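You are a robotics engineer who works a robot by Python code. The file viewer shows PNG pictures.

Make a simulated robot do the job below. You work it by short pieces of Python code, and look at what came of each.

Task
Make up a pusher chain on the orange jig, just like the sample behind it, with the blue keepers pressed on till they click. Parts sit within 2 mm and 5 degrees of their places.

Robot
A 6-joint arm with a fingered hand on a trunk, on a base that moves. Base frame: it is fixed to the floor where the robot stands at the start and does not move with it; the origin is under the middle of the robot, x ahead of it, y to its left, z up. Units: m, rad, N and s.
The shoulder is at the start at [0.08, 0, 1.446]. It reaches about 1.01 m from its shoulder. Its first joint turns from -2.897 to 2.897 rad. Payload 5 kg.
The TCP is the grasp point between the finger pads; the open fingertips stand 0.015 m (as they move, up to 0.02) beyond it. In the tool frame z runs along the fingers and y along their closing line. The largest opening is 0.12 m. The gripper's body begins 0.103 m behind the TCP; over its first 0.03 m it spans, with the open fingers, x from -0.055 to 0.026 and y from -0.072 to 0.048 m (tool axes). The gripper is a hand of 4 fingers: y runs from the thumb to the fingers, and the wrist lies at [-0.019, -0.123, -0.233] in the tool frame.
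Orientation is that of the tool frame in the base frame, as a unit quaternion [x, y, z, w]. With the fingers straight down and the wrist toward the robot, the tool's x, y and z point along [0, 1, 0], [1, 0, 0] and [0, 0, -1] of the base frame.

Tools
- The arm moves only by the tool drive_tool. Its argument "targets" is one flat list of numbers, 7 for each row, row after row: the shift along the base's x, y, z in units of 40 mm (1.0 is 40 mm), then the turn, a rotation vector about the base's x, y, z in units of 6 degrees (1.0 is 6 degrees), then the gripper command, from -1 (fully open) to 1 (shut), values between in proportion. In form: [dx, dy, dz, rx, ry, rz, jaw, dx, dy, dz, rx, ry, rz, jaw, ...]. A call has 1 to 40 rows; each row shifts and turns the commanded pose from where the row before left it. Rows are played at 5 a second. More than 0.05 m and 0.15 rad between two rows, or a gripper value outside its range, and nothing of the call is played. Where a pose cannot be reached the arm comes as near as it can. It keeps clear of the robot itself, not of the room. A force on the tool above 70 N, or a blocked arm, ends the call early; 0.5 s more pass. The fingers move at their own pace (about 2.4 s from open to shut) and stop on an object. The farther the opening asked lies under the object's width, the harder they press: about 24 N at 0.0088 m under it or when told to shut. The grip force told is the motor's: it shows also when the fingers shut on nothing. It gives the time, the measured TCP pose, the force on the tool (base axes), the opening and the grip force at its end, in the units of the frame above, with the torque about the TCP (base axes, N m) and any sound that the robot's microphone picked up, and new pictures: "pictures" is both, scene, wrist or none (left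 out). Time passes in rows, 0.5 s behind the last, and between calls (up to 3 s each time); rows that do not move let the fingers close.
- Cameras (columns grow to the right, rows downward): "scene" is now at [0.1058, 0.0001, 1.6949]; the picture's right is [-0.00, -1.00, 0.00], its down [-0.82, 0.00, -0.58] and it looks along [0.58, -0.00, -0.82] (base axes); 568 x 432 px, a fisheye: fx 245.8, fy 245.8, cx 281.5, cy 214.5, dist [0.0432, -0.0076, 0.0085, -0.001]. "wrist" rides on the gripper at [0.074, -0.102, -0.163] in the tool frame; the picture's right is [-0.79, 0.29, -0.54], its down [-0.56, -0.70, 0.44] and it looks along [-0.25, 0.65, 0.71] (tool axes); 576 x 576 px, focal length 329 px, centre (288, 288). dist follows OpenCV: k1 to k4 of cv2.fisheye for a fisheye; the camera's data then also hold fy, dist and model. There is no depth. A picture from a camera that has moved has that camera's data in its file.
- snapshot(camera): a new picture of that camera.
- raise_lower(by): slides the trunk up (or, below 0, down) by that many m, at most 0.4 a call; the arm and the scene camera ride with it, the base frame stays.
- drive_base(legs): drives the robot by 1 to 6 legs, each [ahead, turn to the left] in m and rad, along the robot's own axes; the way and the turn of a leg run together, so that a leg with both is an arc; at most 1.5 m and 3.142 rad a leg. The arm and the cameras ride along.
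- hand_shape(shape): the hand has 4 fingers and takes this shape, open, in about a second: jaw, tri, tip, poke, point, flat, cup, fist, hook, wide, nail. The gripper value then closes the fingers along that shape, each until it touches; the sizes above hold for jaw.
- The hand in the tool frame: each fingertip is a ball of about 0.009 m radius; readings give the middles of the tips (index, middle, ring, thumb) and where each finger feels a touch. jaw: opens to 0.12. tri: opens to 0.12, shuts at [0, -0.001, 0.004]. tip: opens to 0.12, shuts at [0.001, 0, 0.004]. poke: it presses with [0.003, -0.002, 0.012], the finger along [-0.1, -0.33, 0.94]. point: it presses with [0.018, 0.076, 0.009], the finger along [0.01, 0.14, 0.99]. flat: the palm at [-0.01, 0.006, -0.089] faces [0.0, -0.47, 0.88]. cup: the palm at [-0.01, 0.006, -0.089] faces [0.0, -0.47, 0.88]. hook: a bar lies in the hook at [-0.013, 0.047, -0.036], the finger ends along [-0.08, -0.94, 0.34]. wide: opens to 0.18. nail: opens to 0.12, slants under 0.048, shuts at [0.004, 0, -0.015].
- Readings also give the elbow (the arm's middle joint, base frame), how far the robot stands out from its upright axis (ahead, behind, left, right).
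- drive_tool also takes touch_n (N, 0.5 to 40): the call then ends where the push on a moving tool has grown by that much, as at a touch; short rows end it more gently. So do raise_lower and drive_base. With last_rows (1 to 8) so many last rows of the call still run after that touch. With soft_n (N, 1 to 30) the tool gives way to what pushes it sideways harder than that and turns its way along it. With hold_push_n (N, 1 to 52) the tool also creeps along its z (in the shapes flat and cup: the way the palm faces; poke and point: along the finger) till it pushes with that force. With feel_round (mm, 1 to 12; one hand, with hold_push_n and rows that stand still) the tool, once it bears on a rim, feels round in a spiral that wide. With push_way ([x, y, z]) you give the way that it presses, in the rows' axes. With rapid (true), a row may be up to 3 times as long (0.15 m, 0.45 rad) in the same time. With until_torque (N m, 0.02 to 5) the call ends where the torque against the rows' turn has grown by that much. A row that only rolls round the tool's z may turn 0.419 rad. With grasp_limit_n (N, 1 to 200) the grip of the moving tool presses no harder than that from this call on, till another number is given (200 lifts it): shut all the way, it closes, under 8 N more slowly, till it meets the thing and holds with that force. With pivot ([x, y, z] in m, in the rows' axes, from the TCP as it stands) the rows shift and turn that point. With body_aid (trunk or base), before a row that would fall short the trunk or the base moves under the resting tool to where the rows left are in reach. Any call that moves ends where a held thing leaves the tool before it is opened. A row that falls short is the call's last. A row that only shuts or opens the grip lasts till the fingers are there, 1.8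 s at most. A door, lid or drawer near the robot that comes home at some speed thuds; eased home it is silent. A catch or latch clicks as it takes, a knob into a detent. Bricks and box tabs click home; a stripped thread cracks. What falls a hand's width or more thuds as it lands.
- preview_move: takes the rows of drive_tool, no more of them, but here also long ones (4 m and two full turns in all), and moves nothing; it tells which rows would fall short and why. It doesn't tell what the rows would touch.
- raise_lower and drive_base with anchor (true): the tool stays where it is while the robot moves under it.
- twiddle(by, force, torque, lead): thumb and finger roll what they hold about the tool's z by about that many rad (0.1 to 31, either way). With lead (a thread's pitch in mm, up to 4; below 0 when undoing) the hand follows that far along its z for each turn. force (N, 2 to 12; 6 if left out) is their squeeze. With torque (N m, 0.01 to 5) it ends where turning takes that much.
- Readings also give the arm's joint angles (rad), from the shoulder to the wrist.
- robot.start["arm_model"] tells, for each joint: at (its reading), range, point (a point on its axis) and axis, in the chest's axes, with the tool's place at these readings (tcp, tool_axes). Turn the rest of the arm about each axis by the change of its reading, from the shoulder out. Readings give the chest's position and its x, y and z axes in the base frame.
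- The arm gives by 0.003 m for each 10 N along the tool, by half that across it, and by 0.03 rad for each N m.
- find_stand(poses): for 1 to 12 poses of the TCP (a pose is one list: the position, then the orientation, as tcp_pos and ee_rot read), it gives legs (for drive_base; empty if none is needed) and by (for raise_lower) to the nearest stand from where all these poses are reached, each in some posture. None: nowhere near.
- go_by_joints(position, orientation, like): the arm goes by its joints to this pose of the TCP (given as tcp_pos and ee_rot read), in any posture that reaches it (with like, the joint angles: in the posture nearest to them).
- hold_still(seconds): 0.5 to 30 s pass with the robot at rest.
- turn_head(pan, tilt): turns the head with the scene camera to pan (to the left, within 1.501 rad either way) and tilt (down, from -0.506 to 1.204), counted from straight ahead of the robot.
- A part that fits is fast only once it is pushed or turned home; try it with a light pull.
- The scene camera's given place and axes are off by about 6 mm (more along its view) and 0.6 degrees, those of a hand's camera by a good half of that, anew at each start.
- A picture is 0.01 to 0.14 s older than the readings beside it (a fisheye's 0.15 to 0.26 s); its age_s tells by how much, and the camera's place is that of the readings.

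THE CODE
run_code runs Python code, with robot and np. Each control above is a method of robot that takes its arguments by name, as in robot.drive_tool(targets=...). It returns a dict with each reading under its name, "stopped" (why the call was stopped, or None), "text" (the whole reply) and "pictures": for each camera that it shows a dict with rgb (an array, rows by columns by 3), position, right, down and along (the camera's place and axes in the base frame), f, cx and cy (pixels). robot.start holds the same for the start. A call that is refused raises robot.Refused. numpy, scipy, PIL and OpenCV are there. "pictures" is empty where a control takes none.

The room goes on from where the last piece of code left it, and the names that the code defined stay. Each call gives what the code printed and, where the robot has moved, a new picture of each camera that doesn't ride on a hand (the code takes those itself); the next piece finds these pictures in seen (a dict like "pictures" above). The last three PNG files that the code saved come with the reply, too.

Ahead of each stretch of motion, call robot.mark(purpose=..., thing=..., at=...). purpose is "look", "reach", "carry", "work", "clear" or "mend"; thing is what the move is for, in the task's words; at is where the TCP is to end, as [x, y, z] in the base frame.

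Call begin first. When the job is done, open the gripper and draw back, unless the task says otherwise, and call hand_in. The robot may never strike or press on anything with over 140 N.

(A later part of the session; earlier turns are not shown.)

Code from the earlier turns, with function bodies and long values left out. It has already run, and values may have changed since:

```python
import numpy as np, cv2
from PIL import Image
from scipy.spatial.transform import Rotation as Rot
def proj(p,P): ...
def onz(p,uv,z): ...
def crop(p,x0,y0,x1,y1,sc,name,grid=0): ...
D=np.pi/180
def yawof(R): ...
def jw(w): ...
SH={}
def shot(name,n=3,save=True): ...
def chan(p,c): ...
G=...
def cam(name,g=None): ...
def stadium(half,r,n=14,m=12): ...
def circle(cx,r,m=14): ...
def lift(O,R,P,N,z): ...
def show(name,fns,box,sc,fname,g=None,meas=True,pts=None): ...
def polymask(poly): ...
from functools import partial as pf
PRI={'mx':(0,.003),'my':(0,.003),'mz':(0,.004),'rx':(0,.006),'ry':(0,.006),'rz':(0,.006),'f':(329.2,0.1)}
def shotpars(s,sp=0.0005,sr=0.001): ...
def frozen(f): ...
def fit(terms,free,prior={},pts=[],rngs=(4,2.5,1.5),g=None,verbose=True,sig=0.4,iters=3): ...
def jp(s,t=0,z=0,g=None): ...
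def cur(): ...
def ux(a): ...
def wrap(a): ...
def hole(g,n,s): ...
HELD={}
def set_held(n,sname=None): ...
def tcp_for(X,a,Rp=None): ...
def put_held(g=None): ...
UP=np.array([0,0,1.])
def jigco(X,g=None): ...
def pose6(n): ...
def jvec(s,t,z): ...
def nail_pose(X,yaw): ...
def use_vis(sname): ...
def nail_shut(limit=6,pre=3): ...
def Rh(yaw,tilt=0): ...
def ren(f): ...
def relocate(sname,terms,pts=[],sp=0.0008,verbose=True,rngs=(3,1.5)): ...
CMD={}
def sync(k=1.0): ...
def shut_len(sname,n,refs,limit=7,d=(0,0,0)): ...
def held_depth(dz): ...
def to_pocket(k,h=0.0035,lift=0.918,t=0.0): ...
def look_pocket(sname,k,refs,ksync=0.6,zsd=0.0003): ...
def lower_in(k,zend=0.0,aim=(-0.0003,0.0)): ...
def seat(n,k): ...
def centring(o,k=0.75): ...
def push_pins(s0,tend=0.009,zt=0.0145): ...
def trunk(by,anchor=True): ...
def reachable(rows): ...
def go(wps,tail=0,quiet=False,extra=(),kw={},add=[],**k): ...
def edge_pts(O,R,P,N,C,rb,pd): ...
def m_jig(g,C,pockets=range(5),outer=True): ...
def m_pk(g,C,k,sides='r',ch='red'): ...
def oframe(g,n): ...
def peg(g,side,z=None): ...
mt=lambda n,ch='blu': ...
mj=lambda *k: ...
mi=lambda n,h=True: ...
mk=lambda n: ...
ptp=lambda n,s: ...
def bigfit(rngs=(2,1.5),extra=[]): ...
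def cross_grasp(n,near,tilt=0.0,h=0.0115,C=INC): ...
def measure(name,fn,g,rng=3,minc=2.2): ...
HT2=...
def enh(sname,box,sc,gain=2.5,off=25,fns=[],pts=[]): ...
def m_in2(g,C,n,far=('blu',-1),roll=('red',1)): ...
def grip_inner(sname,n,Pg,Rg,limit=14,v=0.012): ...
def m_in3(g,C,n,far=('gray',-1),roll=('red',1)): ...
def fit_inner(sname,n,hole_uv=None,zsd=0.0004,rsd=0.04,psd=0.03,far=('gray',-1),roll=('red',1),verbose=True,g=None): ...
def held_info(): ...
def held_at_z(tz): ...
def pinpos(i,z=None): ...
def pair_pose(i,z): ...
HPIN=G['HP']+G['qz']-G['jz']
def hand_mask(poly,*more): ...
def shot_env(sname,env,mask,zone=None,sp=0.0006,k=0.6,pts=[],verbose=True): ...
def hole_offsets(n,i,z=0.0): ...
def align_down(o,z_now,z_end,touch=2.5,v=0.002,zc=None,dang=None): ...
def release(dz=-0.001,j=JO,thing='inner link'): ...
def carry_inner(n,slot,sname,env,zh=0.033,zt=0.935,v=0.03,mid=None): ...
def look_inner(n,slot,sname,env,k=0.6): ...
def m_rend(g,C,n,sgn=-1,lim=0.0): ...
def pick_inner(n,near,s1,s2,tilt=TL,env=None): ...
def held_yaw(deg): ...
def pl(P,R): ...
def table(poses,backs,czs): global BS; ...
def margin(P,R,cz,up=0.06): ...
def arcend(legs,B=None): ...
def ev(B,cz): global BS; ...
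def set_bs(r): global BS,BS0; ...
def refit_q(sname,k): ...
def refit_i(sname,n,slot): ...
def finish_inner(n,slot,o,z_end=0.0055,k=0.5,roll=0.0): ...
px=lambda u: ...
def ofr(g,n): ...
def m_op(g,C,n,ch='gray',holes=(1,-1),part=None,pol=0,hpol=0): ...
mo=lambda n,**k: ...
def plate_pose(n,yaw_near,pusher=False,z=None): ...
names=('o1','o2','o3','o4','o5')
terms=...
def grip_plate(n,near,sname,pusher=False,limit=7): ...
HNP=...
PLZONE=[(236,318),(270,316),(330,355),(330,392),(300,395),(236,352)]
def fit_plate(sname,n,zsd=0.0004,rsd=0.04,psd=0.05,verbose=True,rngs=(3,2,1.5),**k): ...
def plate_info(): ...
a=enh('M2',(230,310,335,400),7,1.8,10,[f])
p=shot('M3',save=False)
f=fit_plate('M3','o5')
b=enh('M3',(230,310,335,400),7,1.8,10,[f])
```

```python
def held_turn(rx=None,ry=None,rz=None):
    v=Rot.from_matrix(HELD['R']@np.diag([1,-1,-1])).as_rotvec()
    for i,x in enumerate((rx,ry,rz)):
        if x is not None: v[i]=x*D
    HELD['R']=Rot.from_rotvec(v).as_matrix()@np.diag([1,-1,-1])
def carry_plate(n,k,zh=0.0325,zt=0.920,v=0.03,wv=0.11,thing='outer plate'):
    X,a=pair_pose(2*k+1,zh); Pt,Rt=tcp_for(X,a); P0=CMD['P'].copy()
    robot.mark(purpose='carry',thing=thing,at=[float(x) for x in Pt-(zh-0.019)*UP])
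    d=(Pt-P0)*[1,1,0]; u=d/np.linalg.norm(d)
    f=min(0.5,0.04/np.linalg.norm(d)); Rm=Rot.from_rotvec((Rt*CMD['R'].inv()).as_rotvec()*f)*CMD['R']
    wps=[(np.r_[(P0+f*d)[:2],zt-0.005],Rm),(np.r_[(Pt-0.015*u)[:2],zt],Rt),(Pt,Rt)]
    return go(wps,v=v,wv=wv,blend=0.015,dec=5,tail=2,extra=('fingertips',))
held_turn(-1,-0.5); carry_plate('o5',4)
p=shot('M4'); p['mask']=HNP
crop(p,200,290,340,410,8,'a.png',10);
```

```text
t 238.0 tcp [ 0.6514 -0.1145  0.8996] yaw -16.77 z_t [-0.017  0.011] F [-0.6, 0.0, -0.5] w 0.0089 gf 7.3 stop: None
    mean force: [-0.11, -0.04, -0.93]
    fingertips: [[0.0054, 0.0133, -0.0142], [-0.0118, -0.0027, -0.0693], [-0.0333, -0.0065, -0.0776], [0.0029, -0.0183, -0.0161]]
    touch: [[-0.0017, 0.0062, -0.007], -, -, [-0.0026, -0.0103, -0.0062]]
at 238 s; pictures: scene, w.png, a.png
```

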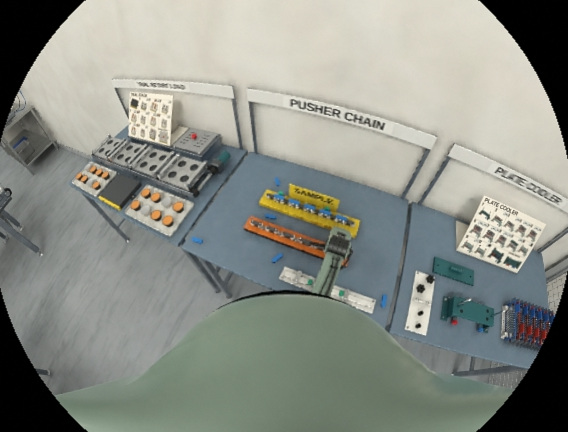

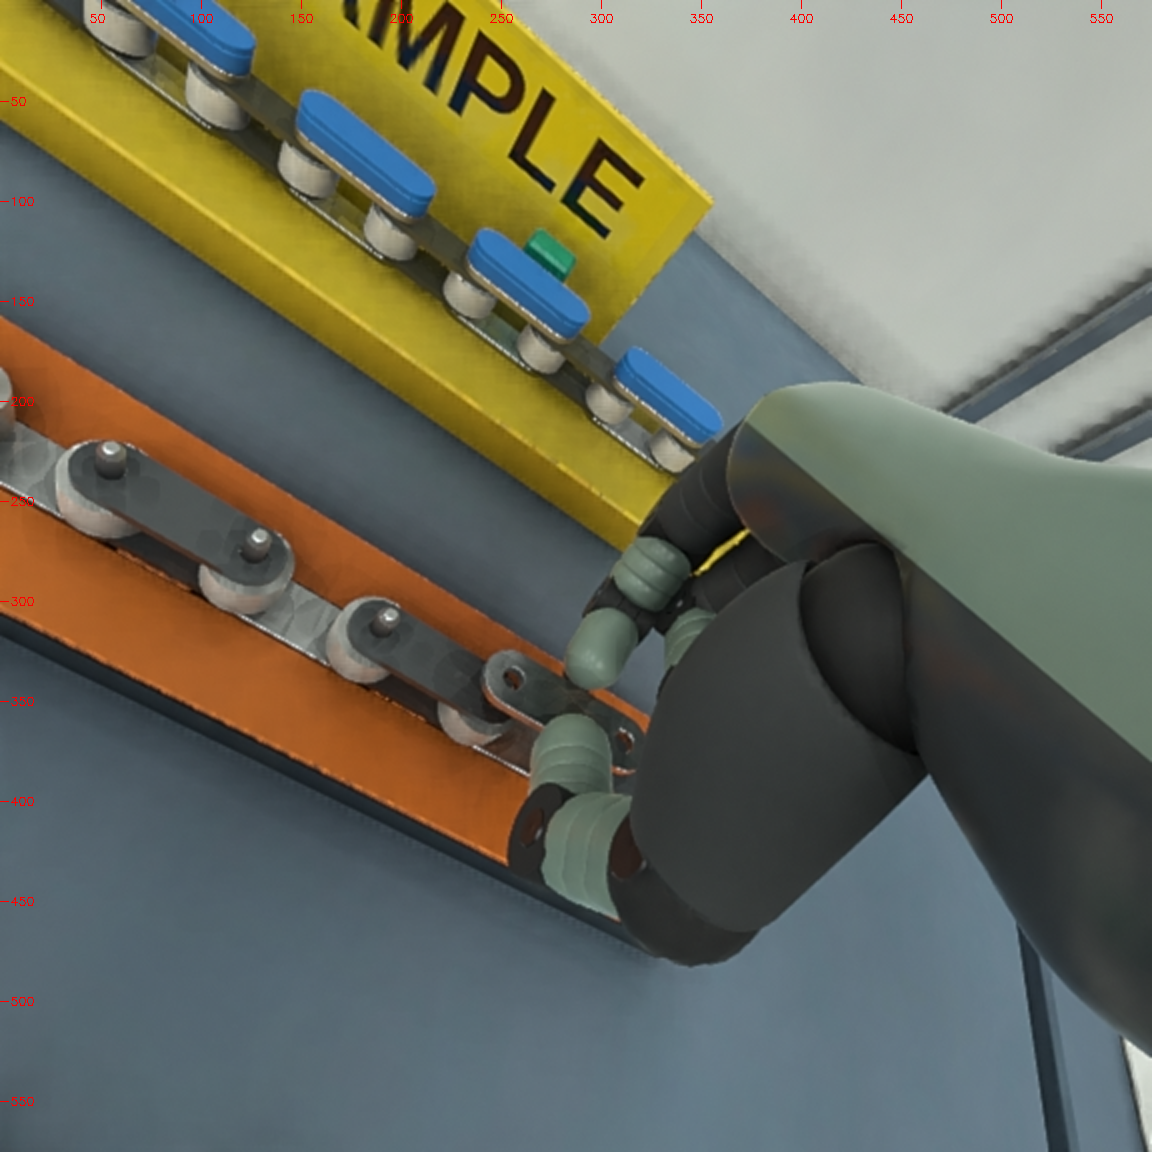

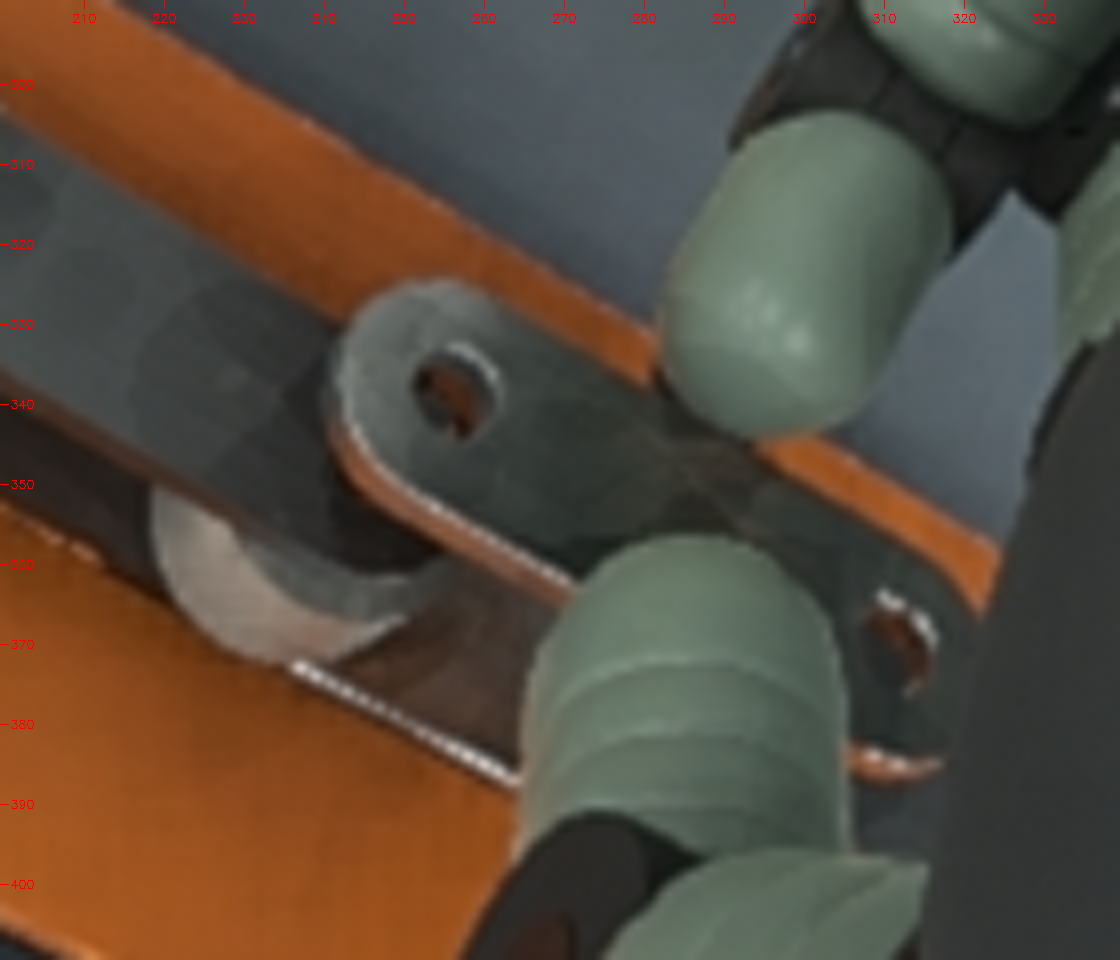

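```python
def pin_uv(sname,X,w=5):
    c=cam(sname); u=proj(c,X); g=chan(SH[sname],'gray'); x0,y0=int(round(u[0])),int(round(u[1]))
    if min(x0,y0)<w+1 or max(x0,y0)>574-w or SH[sname]['mask'][y0,x0]: return None
    a=g[y0-w:y0+w+1,x0-w:x0+w+1]; th=a.min()+0.55*(a.max()-a.min()); W=np.clip(a-th,0,0.15*(a.max()-a.min())); yy,xx=np.mgrid[-w:w+1,-w:w+1]
    return np.array([x0+(W*xx).sum()/W.sum(),y0+(W*yy).sum()/W.sum()])
def pins_seen(sname,idx):
    out={}
    for i in idx:
        u=pin_uv(sname,pinpos(i,HPIN))
        if u is not None: out[i]=jigco(onz(cam(sname),u,G['jz']+HPIN))[:2]
    print(sname,{i:((v-[0.20955-0.0381*i,0])*1e3).round(2).tolist() for i,v in out.items()}); return out
ENV=[mj(),mi('i3'),mi('i4')]
shot_env('M4',ENV,HNP,PLZONE,k=0.6)
for s,idx in (('G3',[1]),('G4',[1]),('H3',[1,2,3]),('H4',[1,2,3]),('I3',[3,4,5]),('I4',[3,4,5]),('J3',[5,6,7]),('J4',[5,6,7]),('K3',[7,8,9]),('K4',[7,8,9]),('K5',[7,8,9]),('M4',[6,7,8])): pins_seen(s,idx)
print('model',{i:((jigco(pinpos(i,0))[:2]-[0.20955-0.0381*i,0])*1e3).round(2).tolist() for i in range(12)})
for n,sl in (('i6',0),('i1',1),('i2',2),('i3',3),('i4',4)): print(n,[((jigco(hole(G,n,s))[:2]-[0.20955-0.0381*(2*sl+(s<0)),0])*1e3).round(2).tolist() for s in (1,-1)])
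put_held(); o=hole_offsets('o5',9)
f=mo('o5'); a=enh('M4',(110,250,335,400),6,1.6,10,[f,mi('i4')],[pinpos(i,HPIN) for i in (7,8,9,10)]); Image.fromarray(a).save('a.png')
```

```text
M4 n40 0.13 | M4 n66 0.36 | M4 n45 0.46
M4_0 0.00+-0.25, M4_1 0.19+-0.27, M4_2 -0.38+-0.29, M4_3 -0.26+-1.26, M4_4 0.29+-1.26, M4_5 0.78+-0.97
   seen - commanded (mm, mrad) [-1.   0.9 -0. ] [-2.2  3.3  0.8]
G3 {1: [0.2, 0.7]}
G4 {1: [-0.24, 0.81]}
H3 {1: [-0.44, 0.71], 2: [-0.34, 0.85], 3: [-0.23, 0.55]}
H4 {1: [-0.78, 0.6], 2: [-0.61, 1.04], 3: [-0.05, 0.49]}
I3 {3: [-0.57, 0.3], 4: [-0.59, -0.26], 5: [-0.25, 0.33]}
I4 {3: [-0.52, 0.33], 4: [-0.56, 0.21], 5: [-0.64, 0.24]}
J3 {5: [-0.03, 0.14], 6: [-0.29, -0.3], 7: [-0.42, 0.08]}
J4 {5: [-0.2, 0.26], 6: [-0.34, 0.02], 7: [-0.37, -0.83]}
K3 {7: [-0.2, 0.12], 8: [-0.27, 0.55], 9: [-0.24, 1.26]}
K4 {7: [0.02, 0.27], 8: [-0.15, 0.61], 9: [-0.04, 1.25]}
K5 {7: [0.14, 0.23], 8: [-0.06, -0.03], 9: [0.18, 1.24]}
M4 {6: [-0.26, 0.27], 7: [-0.26, 0.26], 8: [-0.31, 0.64]}
model {0: [0.41, 0.03], 1: [0.04, -0.13], 2: [0.04, -0.13], 3: [-0.66, -0.15], 4: [-0.66, -0.55], 5: [-0.49, 0.29], 6: [-0.49, 0.44], 7: [-0.48, -0.18], 8: [-0.48, -0.14], 9: [-0.18, -0.06], 10: [-0.18, -0.17], 11: [-0.57, -0.15]}
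i6 [[-0.41, 0.01], [-0.41, -0.6]]
i1 [[-0.94, -0.18], [-0.94, -0.74]]
i2 [[-0.54, -0.99], [-0.54, -1.22]]
i3 [[-0.46, -0.8], [-0.46, -0.74]]
i4 [[-0.51, -0.7], [-0.5, 0.09]]
holes off the pins (s,t) and height, mm: left [ 0.6   1.15 32.41] right [ 0.6   1.12 32.53] roll 0.2 pitch 0.2
at 238 s; pictures: a.png
```

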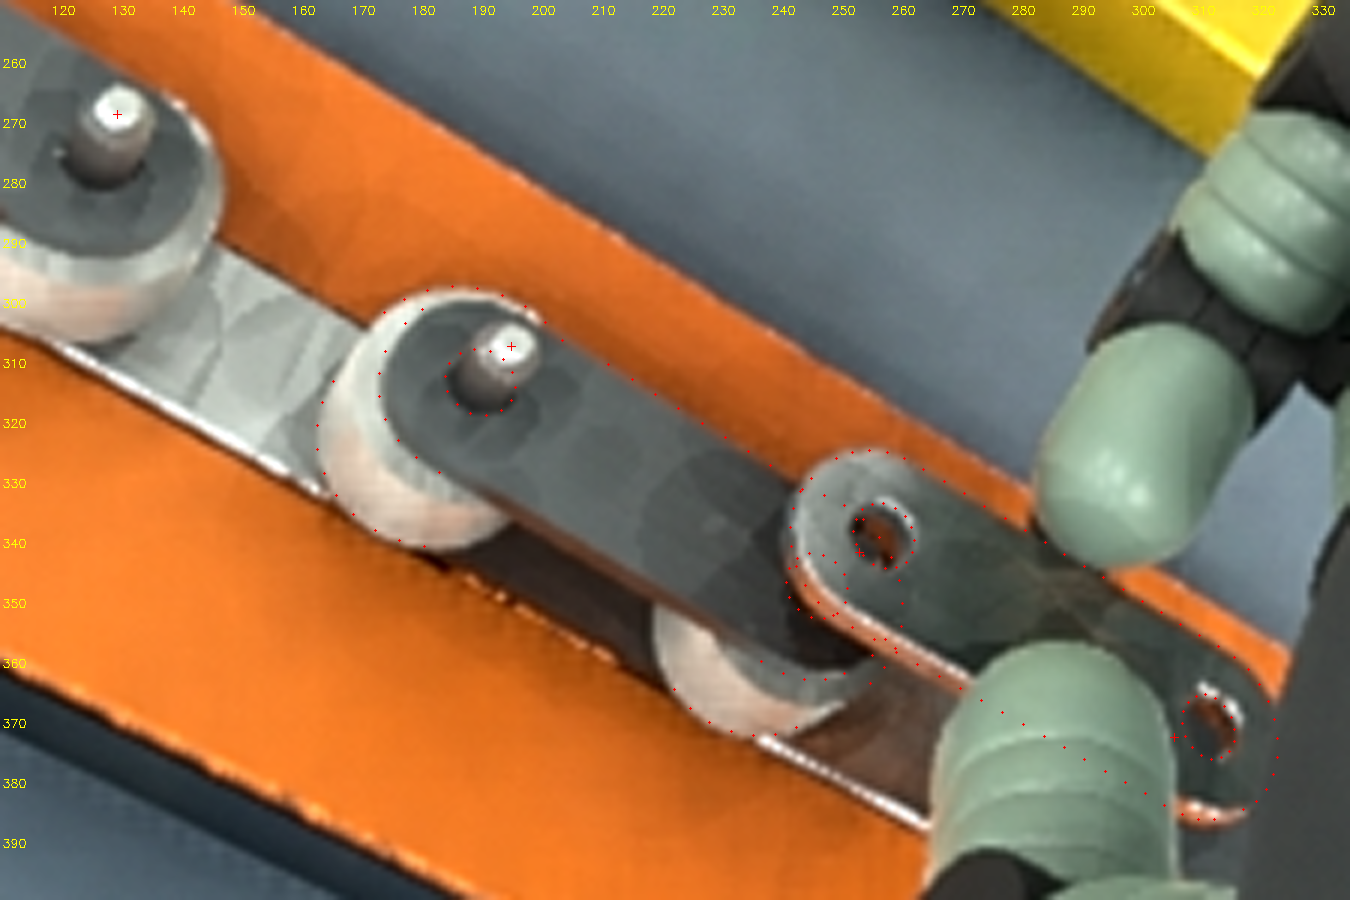

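```python
PIN={0:(0.41,0.03),1:(-0.45,0.1),2:(-0.45,0.1),3:(-0.55,-0.2),4:(-0.55,-0.55),5:(-0.45,-0.45),6:(-0.45,-0.45),7:(-0.45,-0.35),8:(-0.45,-0.15),9:(-0.35,0.45),10:(-0.35,-0.2),11:(-0.57,-0.15)}
def pinpos(i,z=None): return jp(0.20955-0.0381*i+PIN[i][0]*1e-3,PIN[i][1]*1e-3,HPIN if z is None else z)
o=hole_offsets('o5',9)
r=align_down(o,0.0325,0.0247,touch=2.0,v=0.0016,zc=0.031)
def look_plate(n,k,sname,env,mask=None,zone=PLZONE,kk=0.3,fitit=True,**kw):
    mask=HNP if mask is None else mask
    p=shot(sname,save=False); p['mask']=mask; shot_env(sname,env,mask,zone,k=kk,verbose=False); put_held(); o=hole_offsets(n,2*k+1); f=mo(n,**kw)
    a=enh(sname,(215,305,335,410),6,1.6,10,[f],[pinpos(i,HPIN) for i in (2*k+1,2*k+2)]); b=enh(sname,(215,305,335,410),6,1.6,10); Image.fromarray(np.hstack([a,b])).save('a.png'); return o
o=look_plate('o5',4,'M5',ENV)
```

```text
holes off the pins (s,t) and height, mm: left [ 0.77  0.64 32.41] right [ 0.77  1.15 32.53] roll 0.2 pitch 0.2
t 239.3 tcp [ 0.652  -0.1149  0.8919] yaw -15.80 z_t [-0.019  0.009] F [0.4, 0.0, -0.2] w 0.0089 gf 7.2 stop: None
    fingertips: [[0.0054, 0.0133, -0.0142], [-0.0118, -0.0027, -0.0693], [-0.0333, -0.0065, -0.0776], [0.0029, -0.0183, -0.0161]]
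    touch: [[-0.0011, 0.006, -0.0074], -, -, [-0.0022, -0.011, -0.0058]]
   seen - commanded (mm, mrad) [ 0.2  0.5 -0.1] [-1.9  2.3  2.2]
holes off the pins (s,t) and height, mm: left [ 0.52 -0.06 24.5 ] right [ 0.53 -0.13 24.66] roll 0.2 pitch 0.2
at 239 s; pictures: scene, a.png
```

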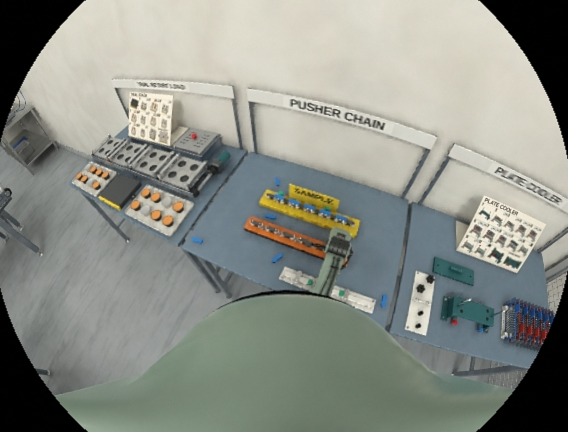

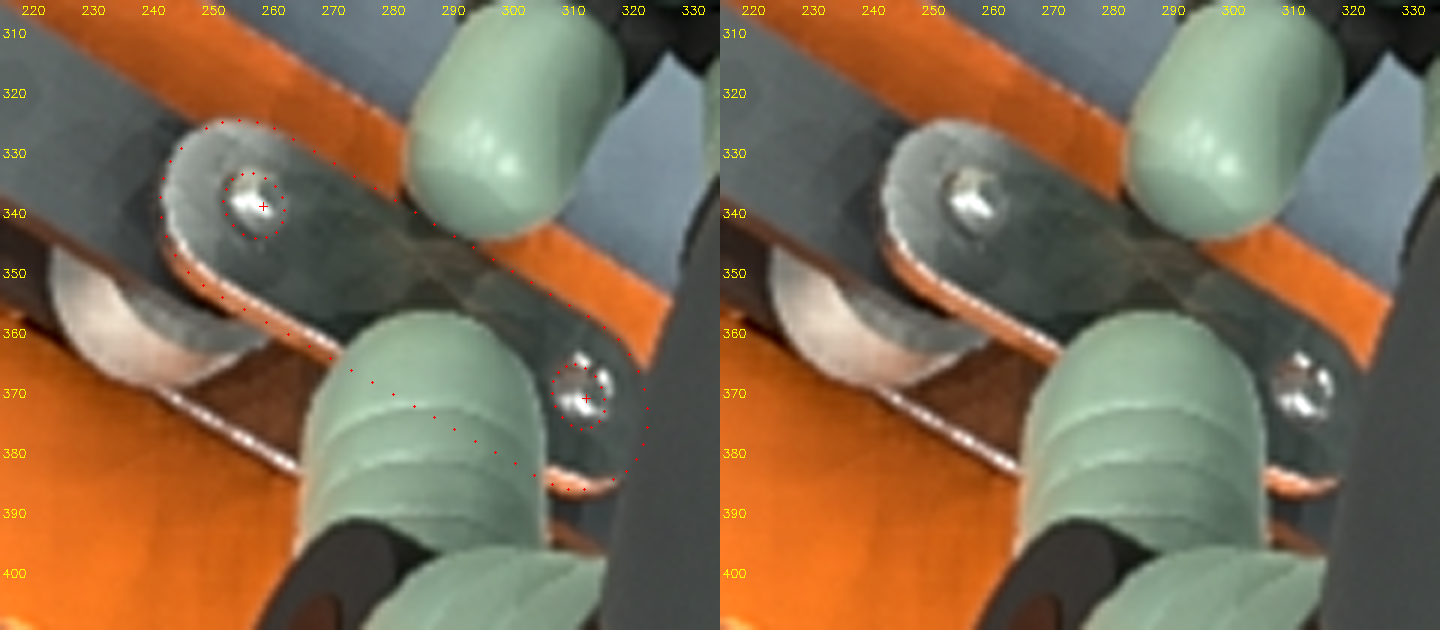

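```python
def finish_plate(n,k,o,j,z_end=0.0186,kk=0.5,thing='outer plate'):
    z=o[:,2].mean(); m=o.mean(0)
    r=go([(CMD['P']+jvec(-kk*m[0],-kk*m[1],0)+(z_end-z)*UP,None)],v=0.002,acc=1,kw=dict(touch_n=2.5))
    put_held(); zz=G[n+'z']-G['jz']; print('plate height',zz)
    if zz>0.0235: return False
    release(0,j,thing); X,a=pair_pose(2*k+1,G['HI']); G.update({n+'x':X[0],n+'y':X[1],n+'z':X[2],n+'a':a,n+'r':0.,n+'p':0.}); return True
def plate_pose(n,yaw_near,pusher=False,z=None):
    yaw=yaw_near+((G[n+'a']+np.pi/2-yaw_near+np.pi/2)%np.pi-np.pi/2)
    X=np.array([G[n+'x'],G[n+'y'],G['oz'] if z is None else z])+(0.0127 if pusher else 0)*ux(yaw)
    return nail_pose(X,yaw),Rh(yaw)
def goto_plate(n,near,pusher,w,sname,hov=0.012,up=0.028,zt=0.045):
    Pg,Rg=plate_pose(n,near,pusher); P0=CMD['P'].copy()
    robot.mark(purpose='reach',thing='pusher plate' if pusher else 'outer plate',at=[float(x) for x in Pg])
    r=go([(P0+up*UP,None),(Pg+zt*UP+0.1*(P0-Pg)*[1,1,0],Rg),(Pg+hov*UP,Rg)],v=0.035,wv=0.12,blend=0.015,dec=5,tail=2,jaw=jw(w),jaw_from=0.2,extra=('fingertips',))
    return shot(sname)
if finish_plate('o5',4,o,jw(0.026)):
    p=goto_plate('o4',75*D,True,0.046,'N1',hov=0.02)
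```

```text
t 240.7 tcp [ 0.6521 -0.114   0.8873] yaw -15.69 z_t [-0.019  0.01 ] F [0.1, -0.8, 0.1] w 0.0093 gf 7.3 stop: stopped in row 3: the force on the tool changed by as much as was asked; the commanded pose now lies on the row's line, as far along as the tool got
    touch: [[0.0, 0.0059, -0.0068], -, -, [-0.0009, -0.011, -0.0073]]
    stopped in row 3: the force on the tool changed by as much as was asked; the commanded pose now lies on the row's line, as far along as the tool got
plate height 0.020570261721844174
t 242.2 tcp [ 0.6522 -0.114   0.8871] yaw -15.69 z_t [-0.019  0.01 ] F [0.1, 0.4, 0.4] w 0.0266 gf 0.0 stop: None
    mean force: [0.05, 0.09, 0.1]
t 246.5 tcp [ 0.4753 -0.179   0.8756] yaw 74.81 z_t [0.002 0.004] F [0.1, 0.0, -0.8] w 0.0465 gf 0.1 stop: None
    mean force: [0.21, -0.39, -0.52]
    fingertips: [[0.0025, 0.0333, -0.0148], [-0.0116, -0.005, -0.0566], [-0.0337, -0.009, -0.066], [0.0032, -0.033, -0.0155]]
at 247 s; pictures: scene, w.png
```

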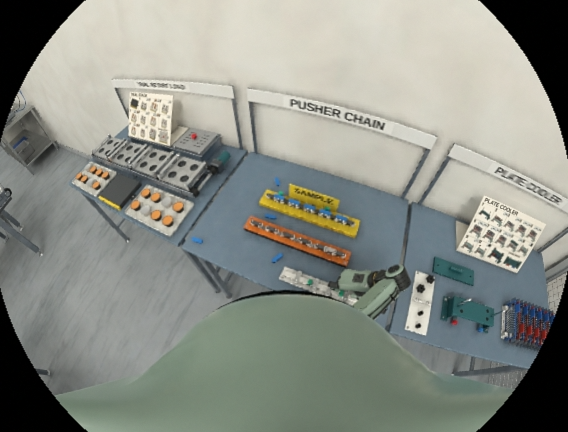

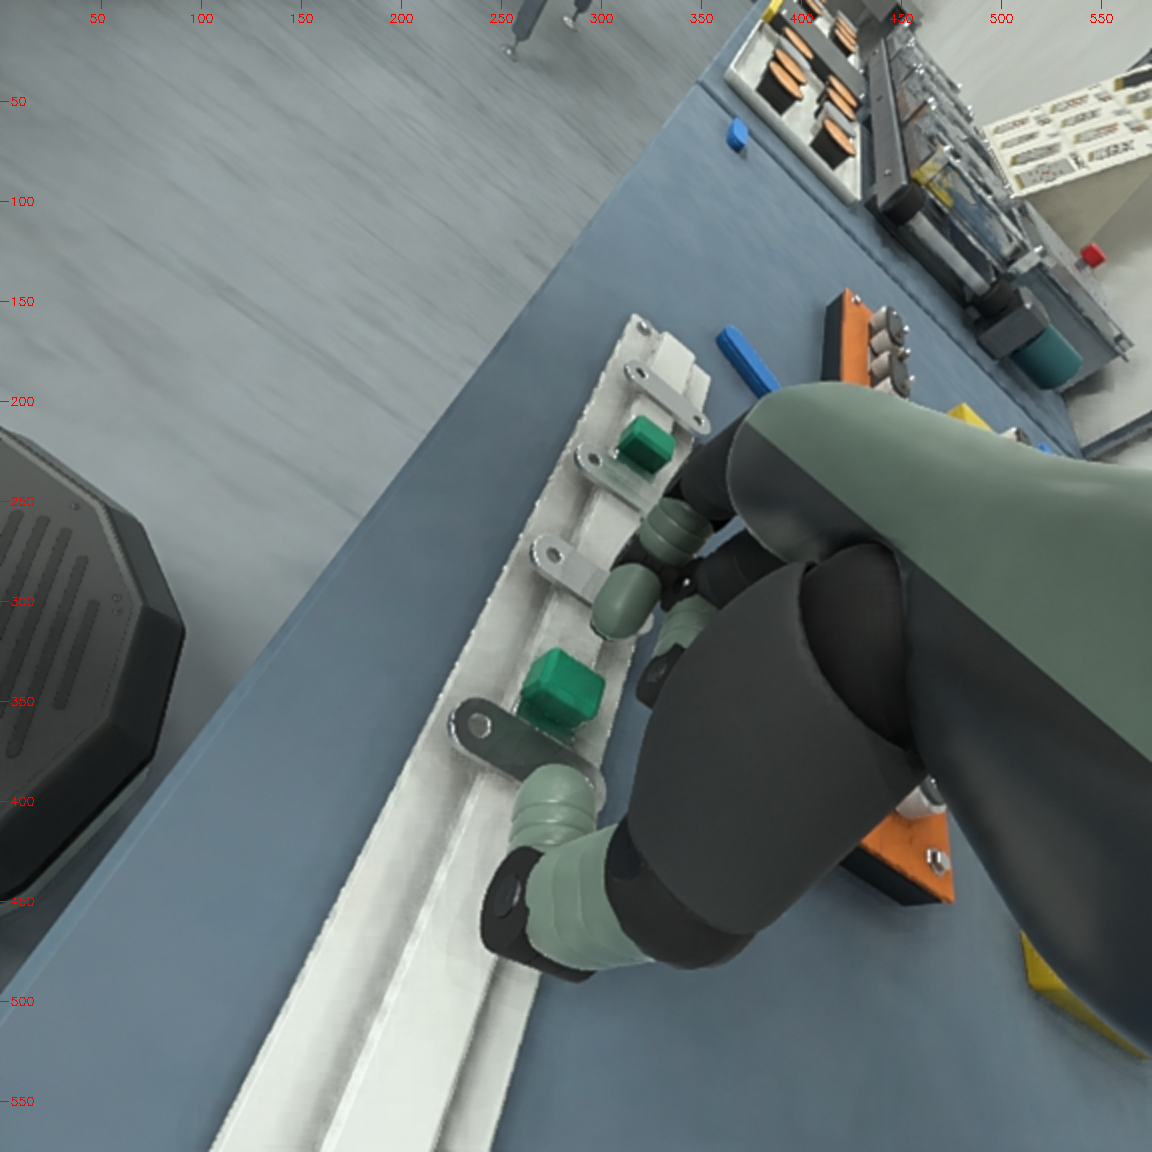

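```python
from scipy.spatial import ConvexHull
G.update(BL=0.021,B0=0.0150,B1=0.031,BH=0.0144,BC=0.0018)
def m_blk(g,C,n):
    O,R=ofr(g,n); c=g['BC']; V=[]
    for sx in (-1,1):
        for y,sy in ((g['B0'],-1),(g['B1'],1)):
            for z,sz in ((0.0018,-1),(g['BH'],1)):
                x=sx*g['BL']/2; V+=[[x,y-sy*c,z-sz*c],[x-sx*c,y,z-sz*c],[x-sx*c,y-sy*c,z]]
    V=O+np.array(V)@R.T; m=V.mean(0)
    def hull():
        d=(m-C)/np.linalg.norm(m-C); e1=np.cross(d,UP); e1/=np.linalg.norm(e1); e2=np.cross(d,e1); W=V-C; h=ConvexHull(np.c_[W@e1,W@e2]/(W@d)[:,None]).vertices
        return np.array([(a,b) for a,b in zip(h,np.roll(h,-1)) if np.linalg.norm(V[a]-V[b])>0.005 and (R.T@(V[a]-O))[2]+(R.T@(V[b]-O))[2]>0.009])
    E=frozen(hull); X=[];M=[]
    for a,b in E:
        T=(V[b]-V[a])/np.linalg.norm(V[b]-V[a]); N=np.cross(T,V[a]-C); N/=np.linalg.norm(N); N*=np.sign(N@(V[a]-m))
        for f in np.linspace(0.15,0.85,6): X.append(V[a]+f*(V[b]-V[a])); M.append(np.r_[N,T])
    return [(np.array(X),np.array(M),'gr',1)]
mb=lambda n:pf(m_blk,n=n)
SH['N1']['mask']=HN46=polymask([(292,310),(300,285),(315,262),(340,230),(372,195),(576,190),(576,530),(470,400),(420,440),(350,488),(290,494),(238,475),(238,435),(252,420),(254,392),(266,380),(285,380),(298,395),(300,412),(313,405),(316,345),(320,322),(305,323)])
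shotpars('N1',0.0006,0.0015); names=('o1','o2','o3','o4')
G5={k:G[k] for k in G if k.startswith('o5')}
terms=[('K1',mo(n)) for n in names]+[('K2',mo(n)) for n in names[1:]]+[('M1',mo('o4')),('M2',mo('o4'))]+[('N1',mo(n)) for n in names]+[(s,mk('k5')) for s in ('M1','M2','K1','K2','J1')]+[(s,f) for s in ('K1','K2') for f in (mj(),mi('i4'))]+[('N1',mj()),('N1',mk('k4'))]
SH['M2']['mask']=hand_mask(HNP,PLZONE)
terms+=[(s,mb('o4')) for s in ('K1','K2','M1','M2','N1')]+[(s,mb('o2')) for s in ('K1','N1')]
fit(terms,[n+c for n in names+('k5',) for c in 'xya']+['oz','BL','B0','B1','BH']+[s+'_%d'%i for s in ('M1','M2','K1','K2','J1','N1') for i in range(6)],PRI,rngs=(4,2.5,1.5))
use_vis('N1'); sync(0.6)
a=show('N1',[mo('o4'),mb('o4')],(215,305,325,410),7,None); b=show('N1',[mo('o1'),mo('o2'),mo('o3'),mb('o2')],(255,170,365,310),5,None); Image.fromarray(np.hstack([a[:700],b])).save('a.png')
```

```text
K1 n47 0.82 | K1 n59 0.85 | K1 n79 0.68 | K1 n88 0.65 | K2 n54 0.66 | K2 n64 0.44 | K2 n87 0.80 | M1 n86 0.73 | M2 n85 0.86 | N1 n74 0.97 | N1 n48 0.96 | N1 n41 0.77 | N1 n57 1.08 | M1 n52 0.22 | M2 n47 0.19 | K1 n32 0.26 | K2 n22 0.11 | J1 n52 0.16 | K1 n77 0.64 | K1 n63 0.33 | K2 n54 0.53 | K2 n61 0.33 | N1 n44 0.28 | N1 n43 0.10 | K1 n23 0.27 | K2 n23 0.40 | M1 n17 0.14 | M2 n17 0.27 | N1 n24 0.47 | K1 n24 0.28 | N1 n24 0.24
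o1x 525.57+-0.28, o1y 11.54+-0.36, o1a -17.86+-0.69 deg, o2x 502.07+-0.21, o2y -63.00+-0.25, o2a -11.94+-0.23 deg, o3x 487.62+-0.21, o3y -120.43+-0.20, o3a -14.35+-0.25 deg, o4x 469.06+-0.20, o4y -190.06+-0.17, o4a -14.60+-0.10 deg, k5x 462.21+-0.25, k5y -350.90+-0.25, k5a 170.21+-0.25 deg, oz 862.91+-0.20, BL 21.15+-0.11, B0 15.27+-0.08, B1 30.61+-0.18, BH 14.87+-0.17, M1_0 -0.29+-0.31, M1_1 -1.12+-0.26, M1_2 -0.64+-0.30, M1_3 -1.45+-1.18, M1_4 0.05+-1.36, M1_5 -0.77+-1.15, M2_0 -0.29+-0.31, M2_1 0.32+-0.25, M2_2 0.23+-0.29, M2_3 -1.02+-1.17, M2_4 0.33+-1.37, M2_5 -0.59+-1.16, K1_0 0.24+-0.30, K1_1 -0.93+-0.27, K1_2 0.13+-0.26, K1_3 -0.99+-0.85, K1_4 1.42+-0.91, K1_5 0.18+-0.73, K2_0 -0.20+-0.27, K2_1 0.58+-0.26, K2_2 -0.25+-0.24, K2_3 0.70+-0.84, K2_4 0.48+-0.88, K2_5 -0.23+-0.77, J1_0 0.55+-0.54, J1_1 -0.11+-0.47, J1_2 -0.54+-0.48, J1_3 0.35+-1.36, J1_4 -1.61+-1.14, J1_5 0.71+-1.22, N1_0 -0.91+-0.30, N1_1 -0.45+-0.26, N1_2 0.27+-0.35, N1_3 0.95+-0.74, N1_4 0.84+-1.01, N1_5 0.28+-0.77
   seen - commanded (mm, mrad) [-1.  -1.7 -0.5] [ 5.4 -1.3 -5.7]
at 247 s; pictures: a.png
```

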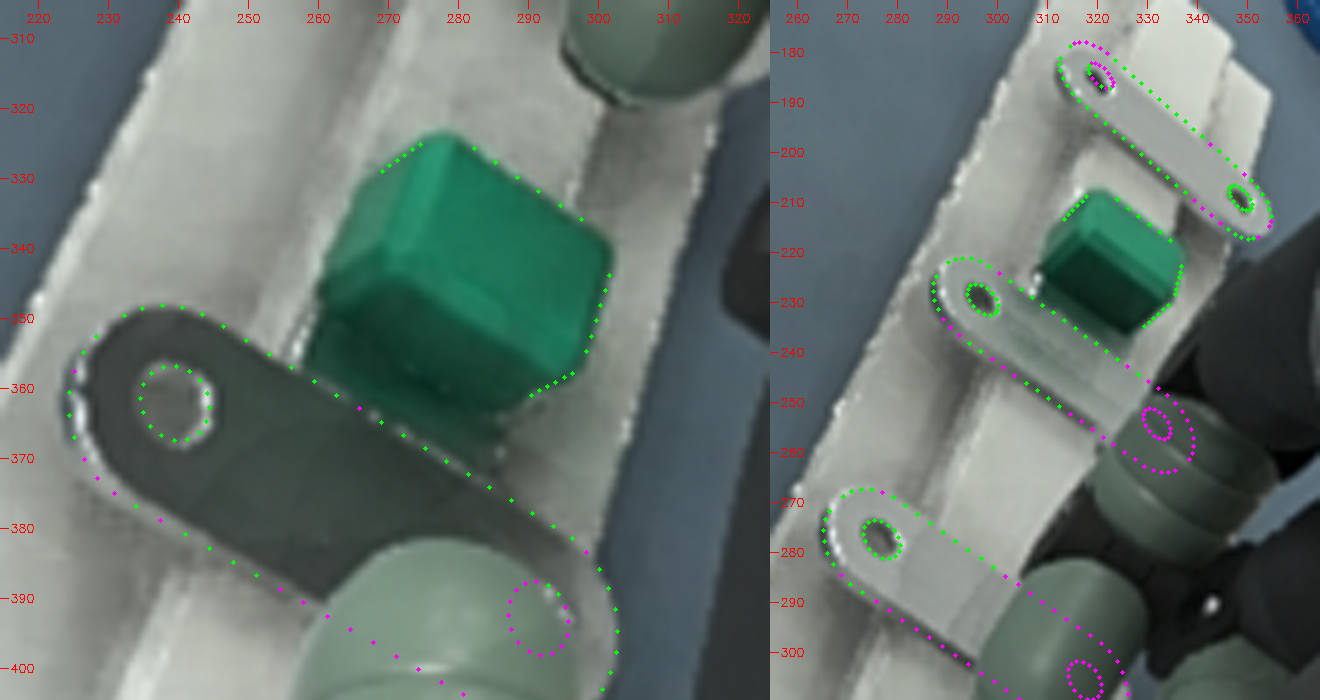

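```python
p=grip_plate('o4',75*D,'N2',True,limit=8)
crop(p,210,270,350,420,7,'a.png',10);
```

```text
t 247.9 tcp [ 0.4761 -0.1774  0.858 ] yaw 75.29 z_t [ 0.    -0.001] F [0.0, 0.7, 2.4] w 0.0464 gf 0.1 stop: None
    touch: [[0.0065, 0.028, -0.0058], -, -, -]
t 249.4 tcp [ 0.4758 -0.1772  0.8579] yaw 75.27 z_t [-0.    -0.001] F [0.0, -0.7, 1.2] w 0.0346 gf 8.0 stop: None
    mean force: [0.29, 0.7, 2.75]
    fingertips: [[0.0034, 0.0248, -0.0149], [-0.0117, -0.0046, -0.0582], [-0.0335, -0.008, -0.0685], [0.0023, -0.0281, -0.0171]]
    touch: [[0.0034, 0.0198, -0.0134], -, -, [-0.0023, -0.0214, -0.0073]]
at 249 s; pictures: scene, a.png
```

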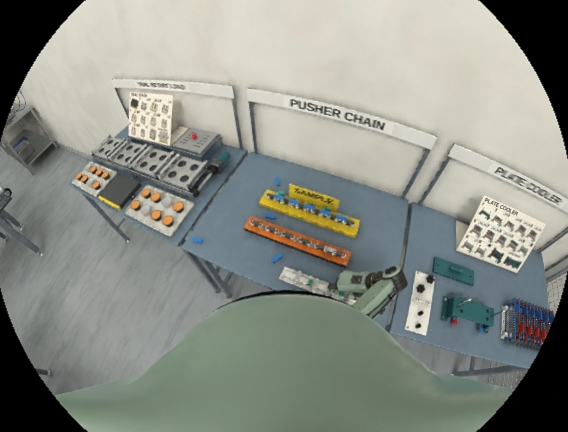

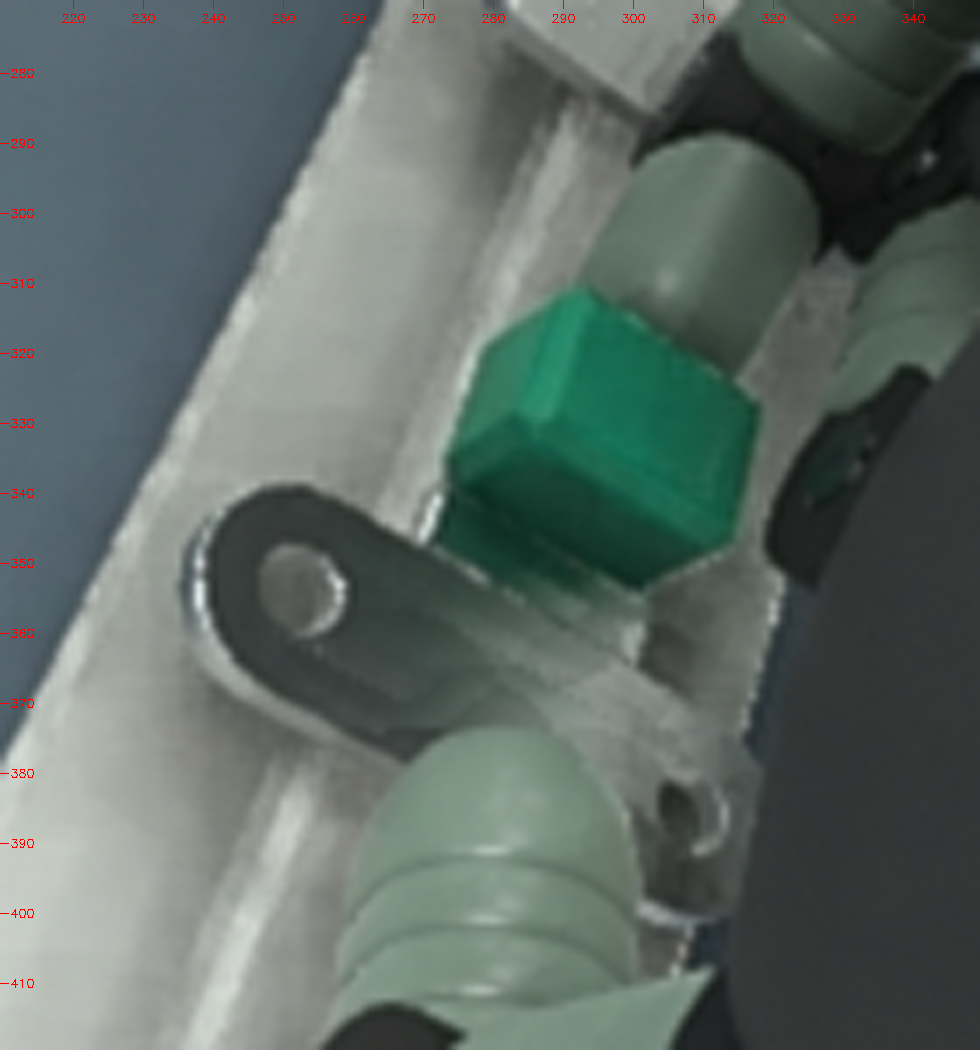

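```python
HNB=polymask([(322,305),(328,285),(300,290),(315,262),(340,230),(372,195),(576,190),(576,530),(470,400),(420,440),(350,488),(290,490),(240,470),(242,430),(256,412),(258,390),(268,375),(283,371),(296,380),(303,398),(303,408),(312,405),(316,375),(322,355),(320,340),(322,325)])
PBZONE=[(230,335),(268,335),(276,310),(300,285),(330,290),(330,408),(295,408),(230,370)]
def m_ob(g,C,n): return m_op(g,C,n)+[(X,M,ch,pol) for X,M,ch,pol in m_blk(g,C,n)]
def fit_push(sname,n,zsd=0.0004,rsd=0.04,psd=0.05,verbose=True,rngs=(3,2,1.5)):
    z0=G.setdefault(n+'z',G['oz']); G.setdefault(n+'r',0.); G.setdefault(n+'p',0.); pr={n+'z':(z0,zsd),n+'r':(G[n+'r'],rsd),n+'p':(G[n+'p'],psd)}
    fit([(sname,mo(n)),(sname,mb(n))],pose6(n),pr,rngs=rngs,verbose=verbose); return [mo(n),mb(n)]
def flip_to_hand(n):
    """name the plate's axes so that its x runs along the tool's x (the block is then on its -y side)"""
    pass
SH['N2']['mask']=hand_mask(HNB,PBZONE); relocate('N2',[mo('o3'),mo('o2'),mb('o2'),mo('o1'),mk('k4'),mj()],sp=0.0006); sync(0.6); SH['N2']['mask']=HNB
f=fit_push('N2','o4',zsd=0.0005,rsd=0.03,psd=0.02); set_held('o4')
def plate_info():
    R=HELD['R']@np.diag([1,-1,-1]); fl=R[0,0]<0
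    if fl: R=R@np.diag([-1,-1,1])
    print('held: t',(HELD['t']*1e3).round(1),'turn',(Rot.from_matrix(R).as_rotvec()/D).round(1),'flipped' if fl else '')
plate_info()
a=enh('N2',(230,300,335,410),6,1.6,10,f)
robot.mark(purpose='carry',thing='pusher plate',at=[float(x) for x in jp(-0.0762,-0.0127,0.012)])
r=go([(CMD['P']+0.024*UP,None)],v=0.008,acc=2,extra=('fingertips',))
p=shot('N3',save=False); p['mask']=HNB; put_held(); f=fit_push('N3','o4'); set_held('o4'); plate_info()
b=enh('N3',(230,300,335,410),6,1.6,10,f); Image.fromarray(np.hstack([a,b])).save('a.png')
```

```text
N2 n33 0.67 | N2 n44 1.01 | N2 n24 0.19 | N2 n65 0.99 | N2 n52 0.15 | N2 n47 0.23
N2_0 -0.71+-0.29, N2_1 -0.95+-0.32, N2_2 -0.27+-0.40, N2_3 0.57+-0.93, N2_4 0.61+-0.95, N2_5 0.02+-0.80
   seen - commanded (mm, mrad) [-0.8 -0.9 -0.3] [0.6 0.6 0. ]
N2 n60 0.88 | N2 n24 0.49
o4x 469.80+-0.27, o4y -188.71+-0.24, o4z 862.95+-0.45, o4a -11.66+-0.43 deg, o4r -1.47+-0.85 deg, o4p 0.68+-0.74 deg
held: t [  2.3 -11.7  -5.3] turn [ 1.4  0.6 -3.1] flipped
t 250.6 tcp [ 0.4749 -0.1765  0.8801] yaw 75.25 z_t [-0.001 -0.002] F [-0.5, -0.3, 0.1] w 0.0321 gf 8.4 stop: None
    fingertips: [[0.0036, 0.025, -0.0142], [-0.0119, -0.0035, -0.0688], [-0.0324, -0.0058, -0.0777], [0.0027, -0.0275, -0.0159]]
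    touch: [[0.0016, 0.0175, -0.0121], -, -, [-0.0027, -0.0216, -0.0067]]
N3 n64 0.76 | N3 n24 0.32
o4x 468.50+-0.23, o4y -187.56+-0.20, o4z 885.44+-0.37, o4a -11.20+-0.40 deg, o4r -1.00+-0.79 deg, o4p 3.66+-0.73 deg
held: t [  3.4 -12.3  -5.3] turn [ 1.   3.6 -3.6] flipped
at 251 s; pictures: scene, a.png
```

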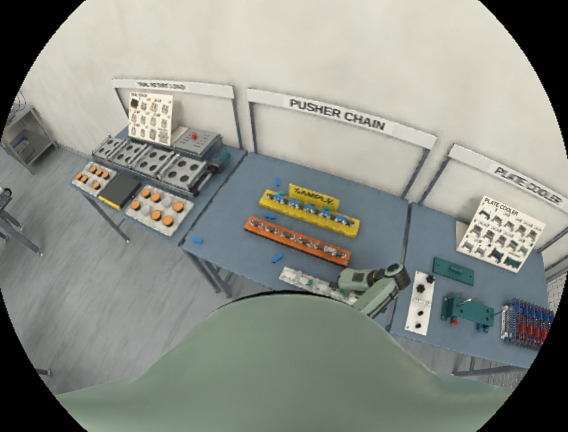

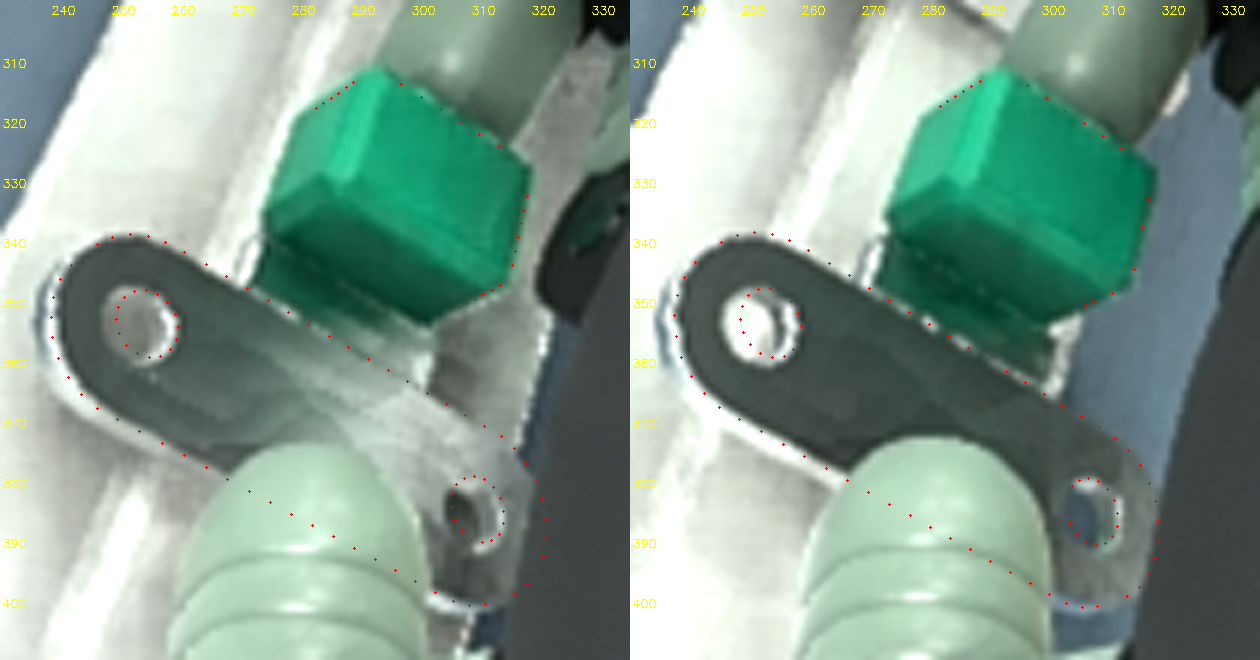

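```python
G.update(WF=0.0164,RF=0.0037)
def m_ot(g,C,n,pol=-1,part=None,holes=(1,-1)):
    O,R=ofr(g,n); P,N=stadium(g['pitch']/2,g['WF']/2,16,14)
    k=np.ones(len(P),bool) if part is None else frozen(lambda:part(P))
    out=[lift(O,R,P[k],N[k],g['T'])+('gray',pol)]
    for s in holes:
        P,N=circle(s*g['pitch']/2,g['RF'],16); out.append(lift(O,R,P,N,g['T'])+('gray',-pol))
    return out
mot=lambda n,**k:pf(m_ot,n=n,**k)
g=dict(G); put_held(g)
pr={'o4z':(G['o4z'],0.0004),'o4r':(0,0.04),'o4p':(0,0.05)}
fit([('N3',mot('o4')),('N3',mb('o4'))],pose6('o4')+['WF','RF'],pr,rngs=(3,2,1.5)); set_held('o4'); plate_info()
b=enh('N3',(230,300,335,410),9,1.3,10,[mot('o4'),mb('o4')]); Image.fromarray(b).save('a.png')
```

```text
N3 n67 0.29 | N3 n24 0.32
o4x 468.04+-0.23, o4y -188.03+-0.20, o4z 885.63+-0.37, o4a -11.71+-0.37 deg, o4r 0.70+-0.86 deg, o4p 1.12+-0.69 deg, WF 16.68+-0.21, RF 3.65+-0.10
held: t [  3.7 -12.9  -5.5] turn [-0.8  1.1 -3. ] flipped
at 251 s; pictures: a.png
```

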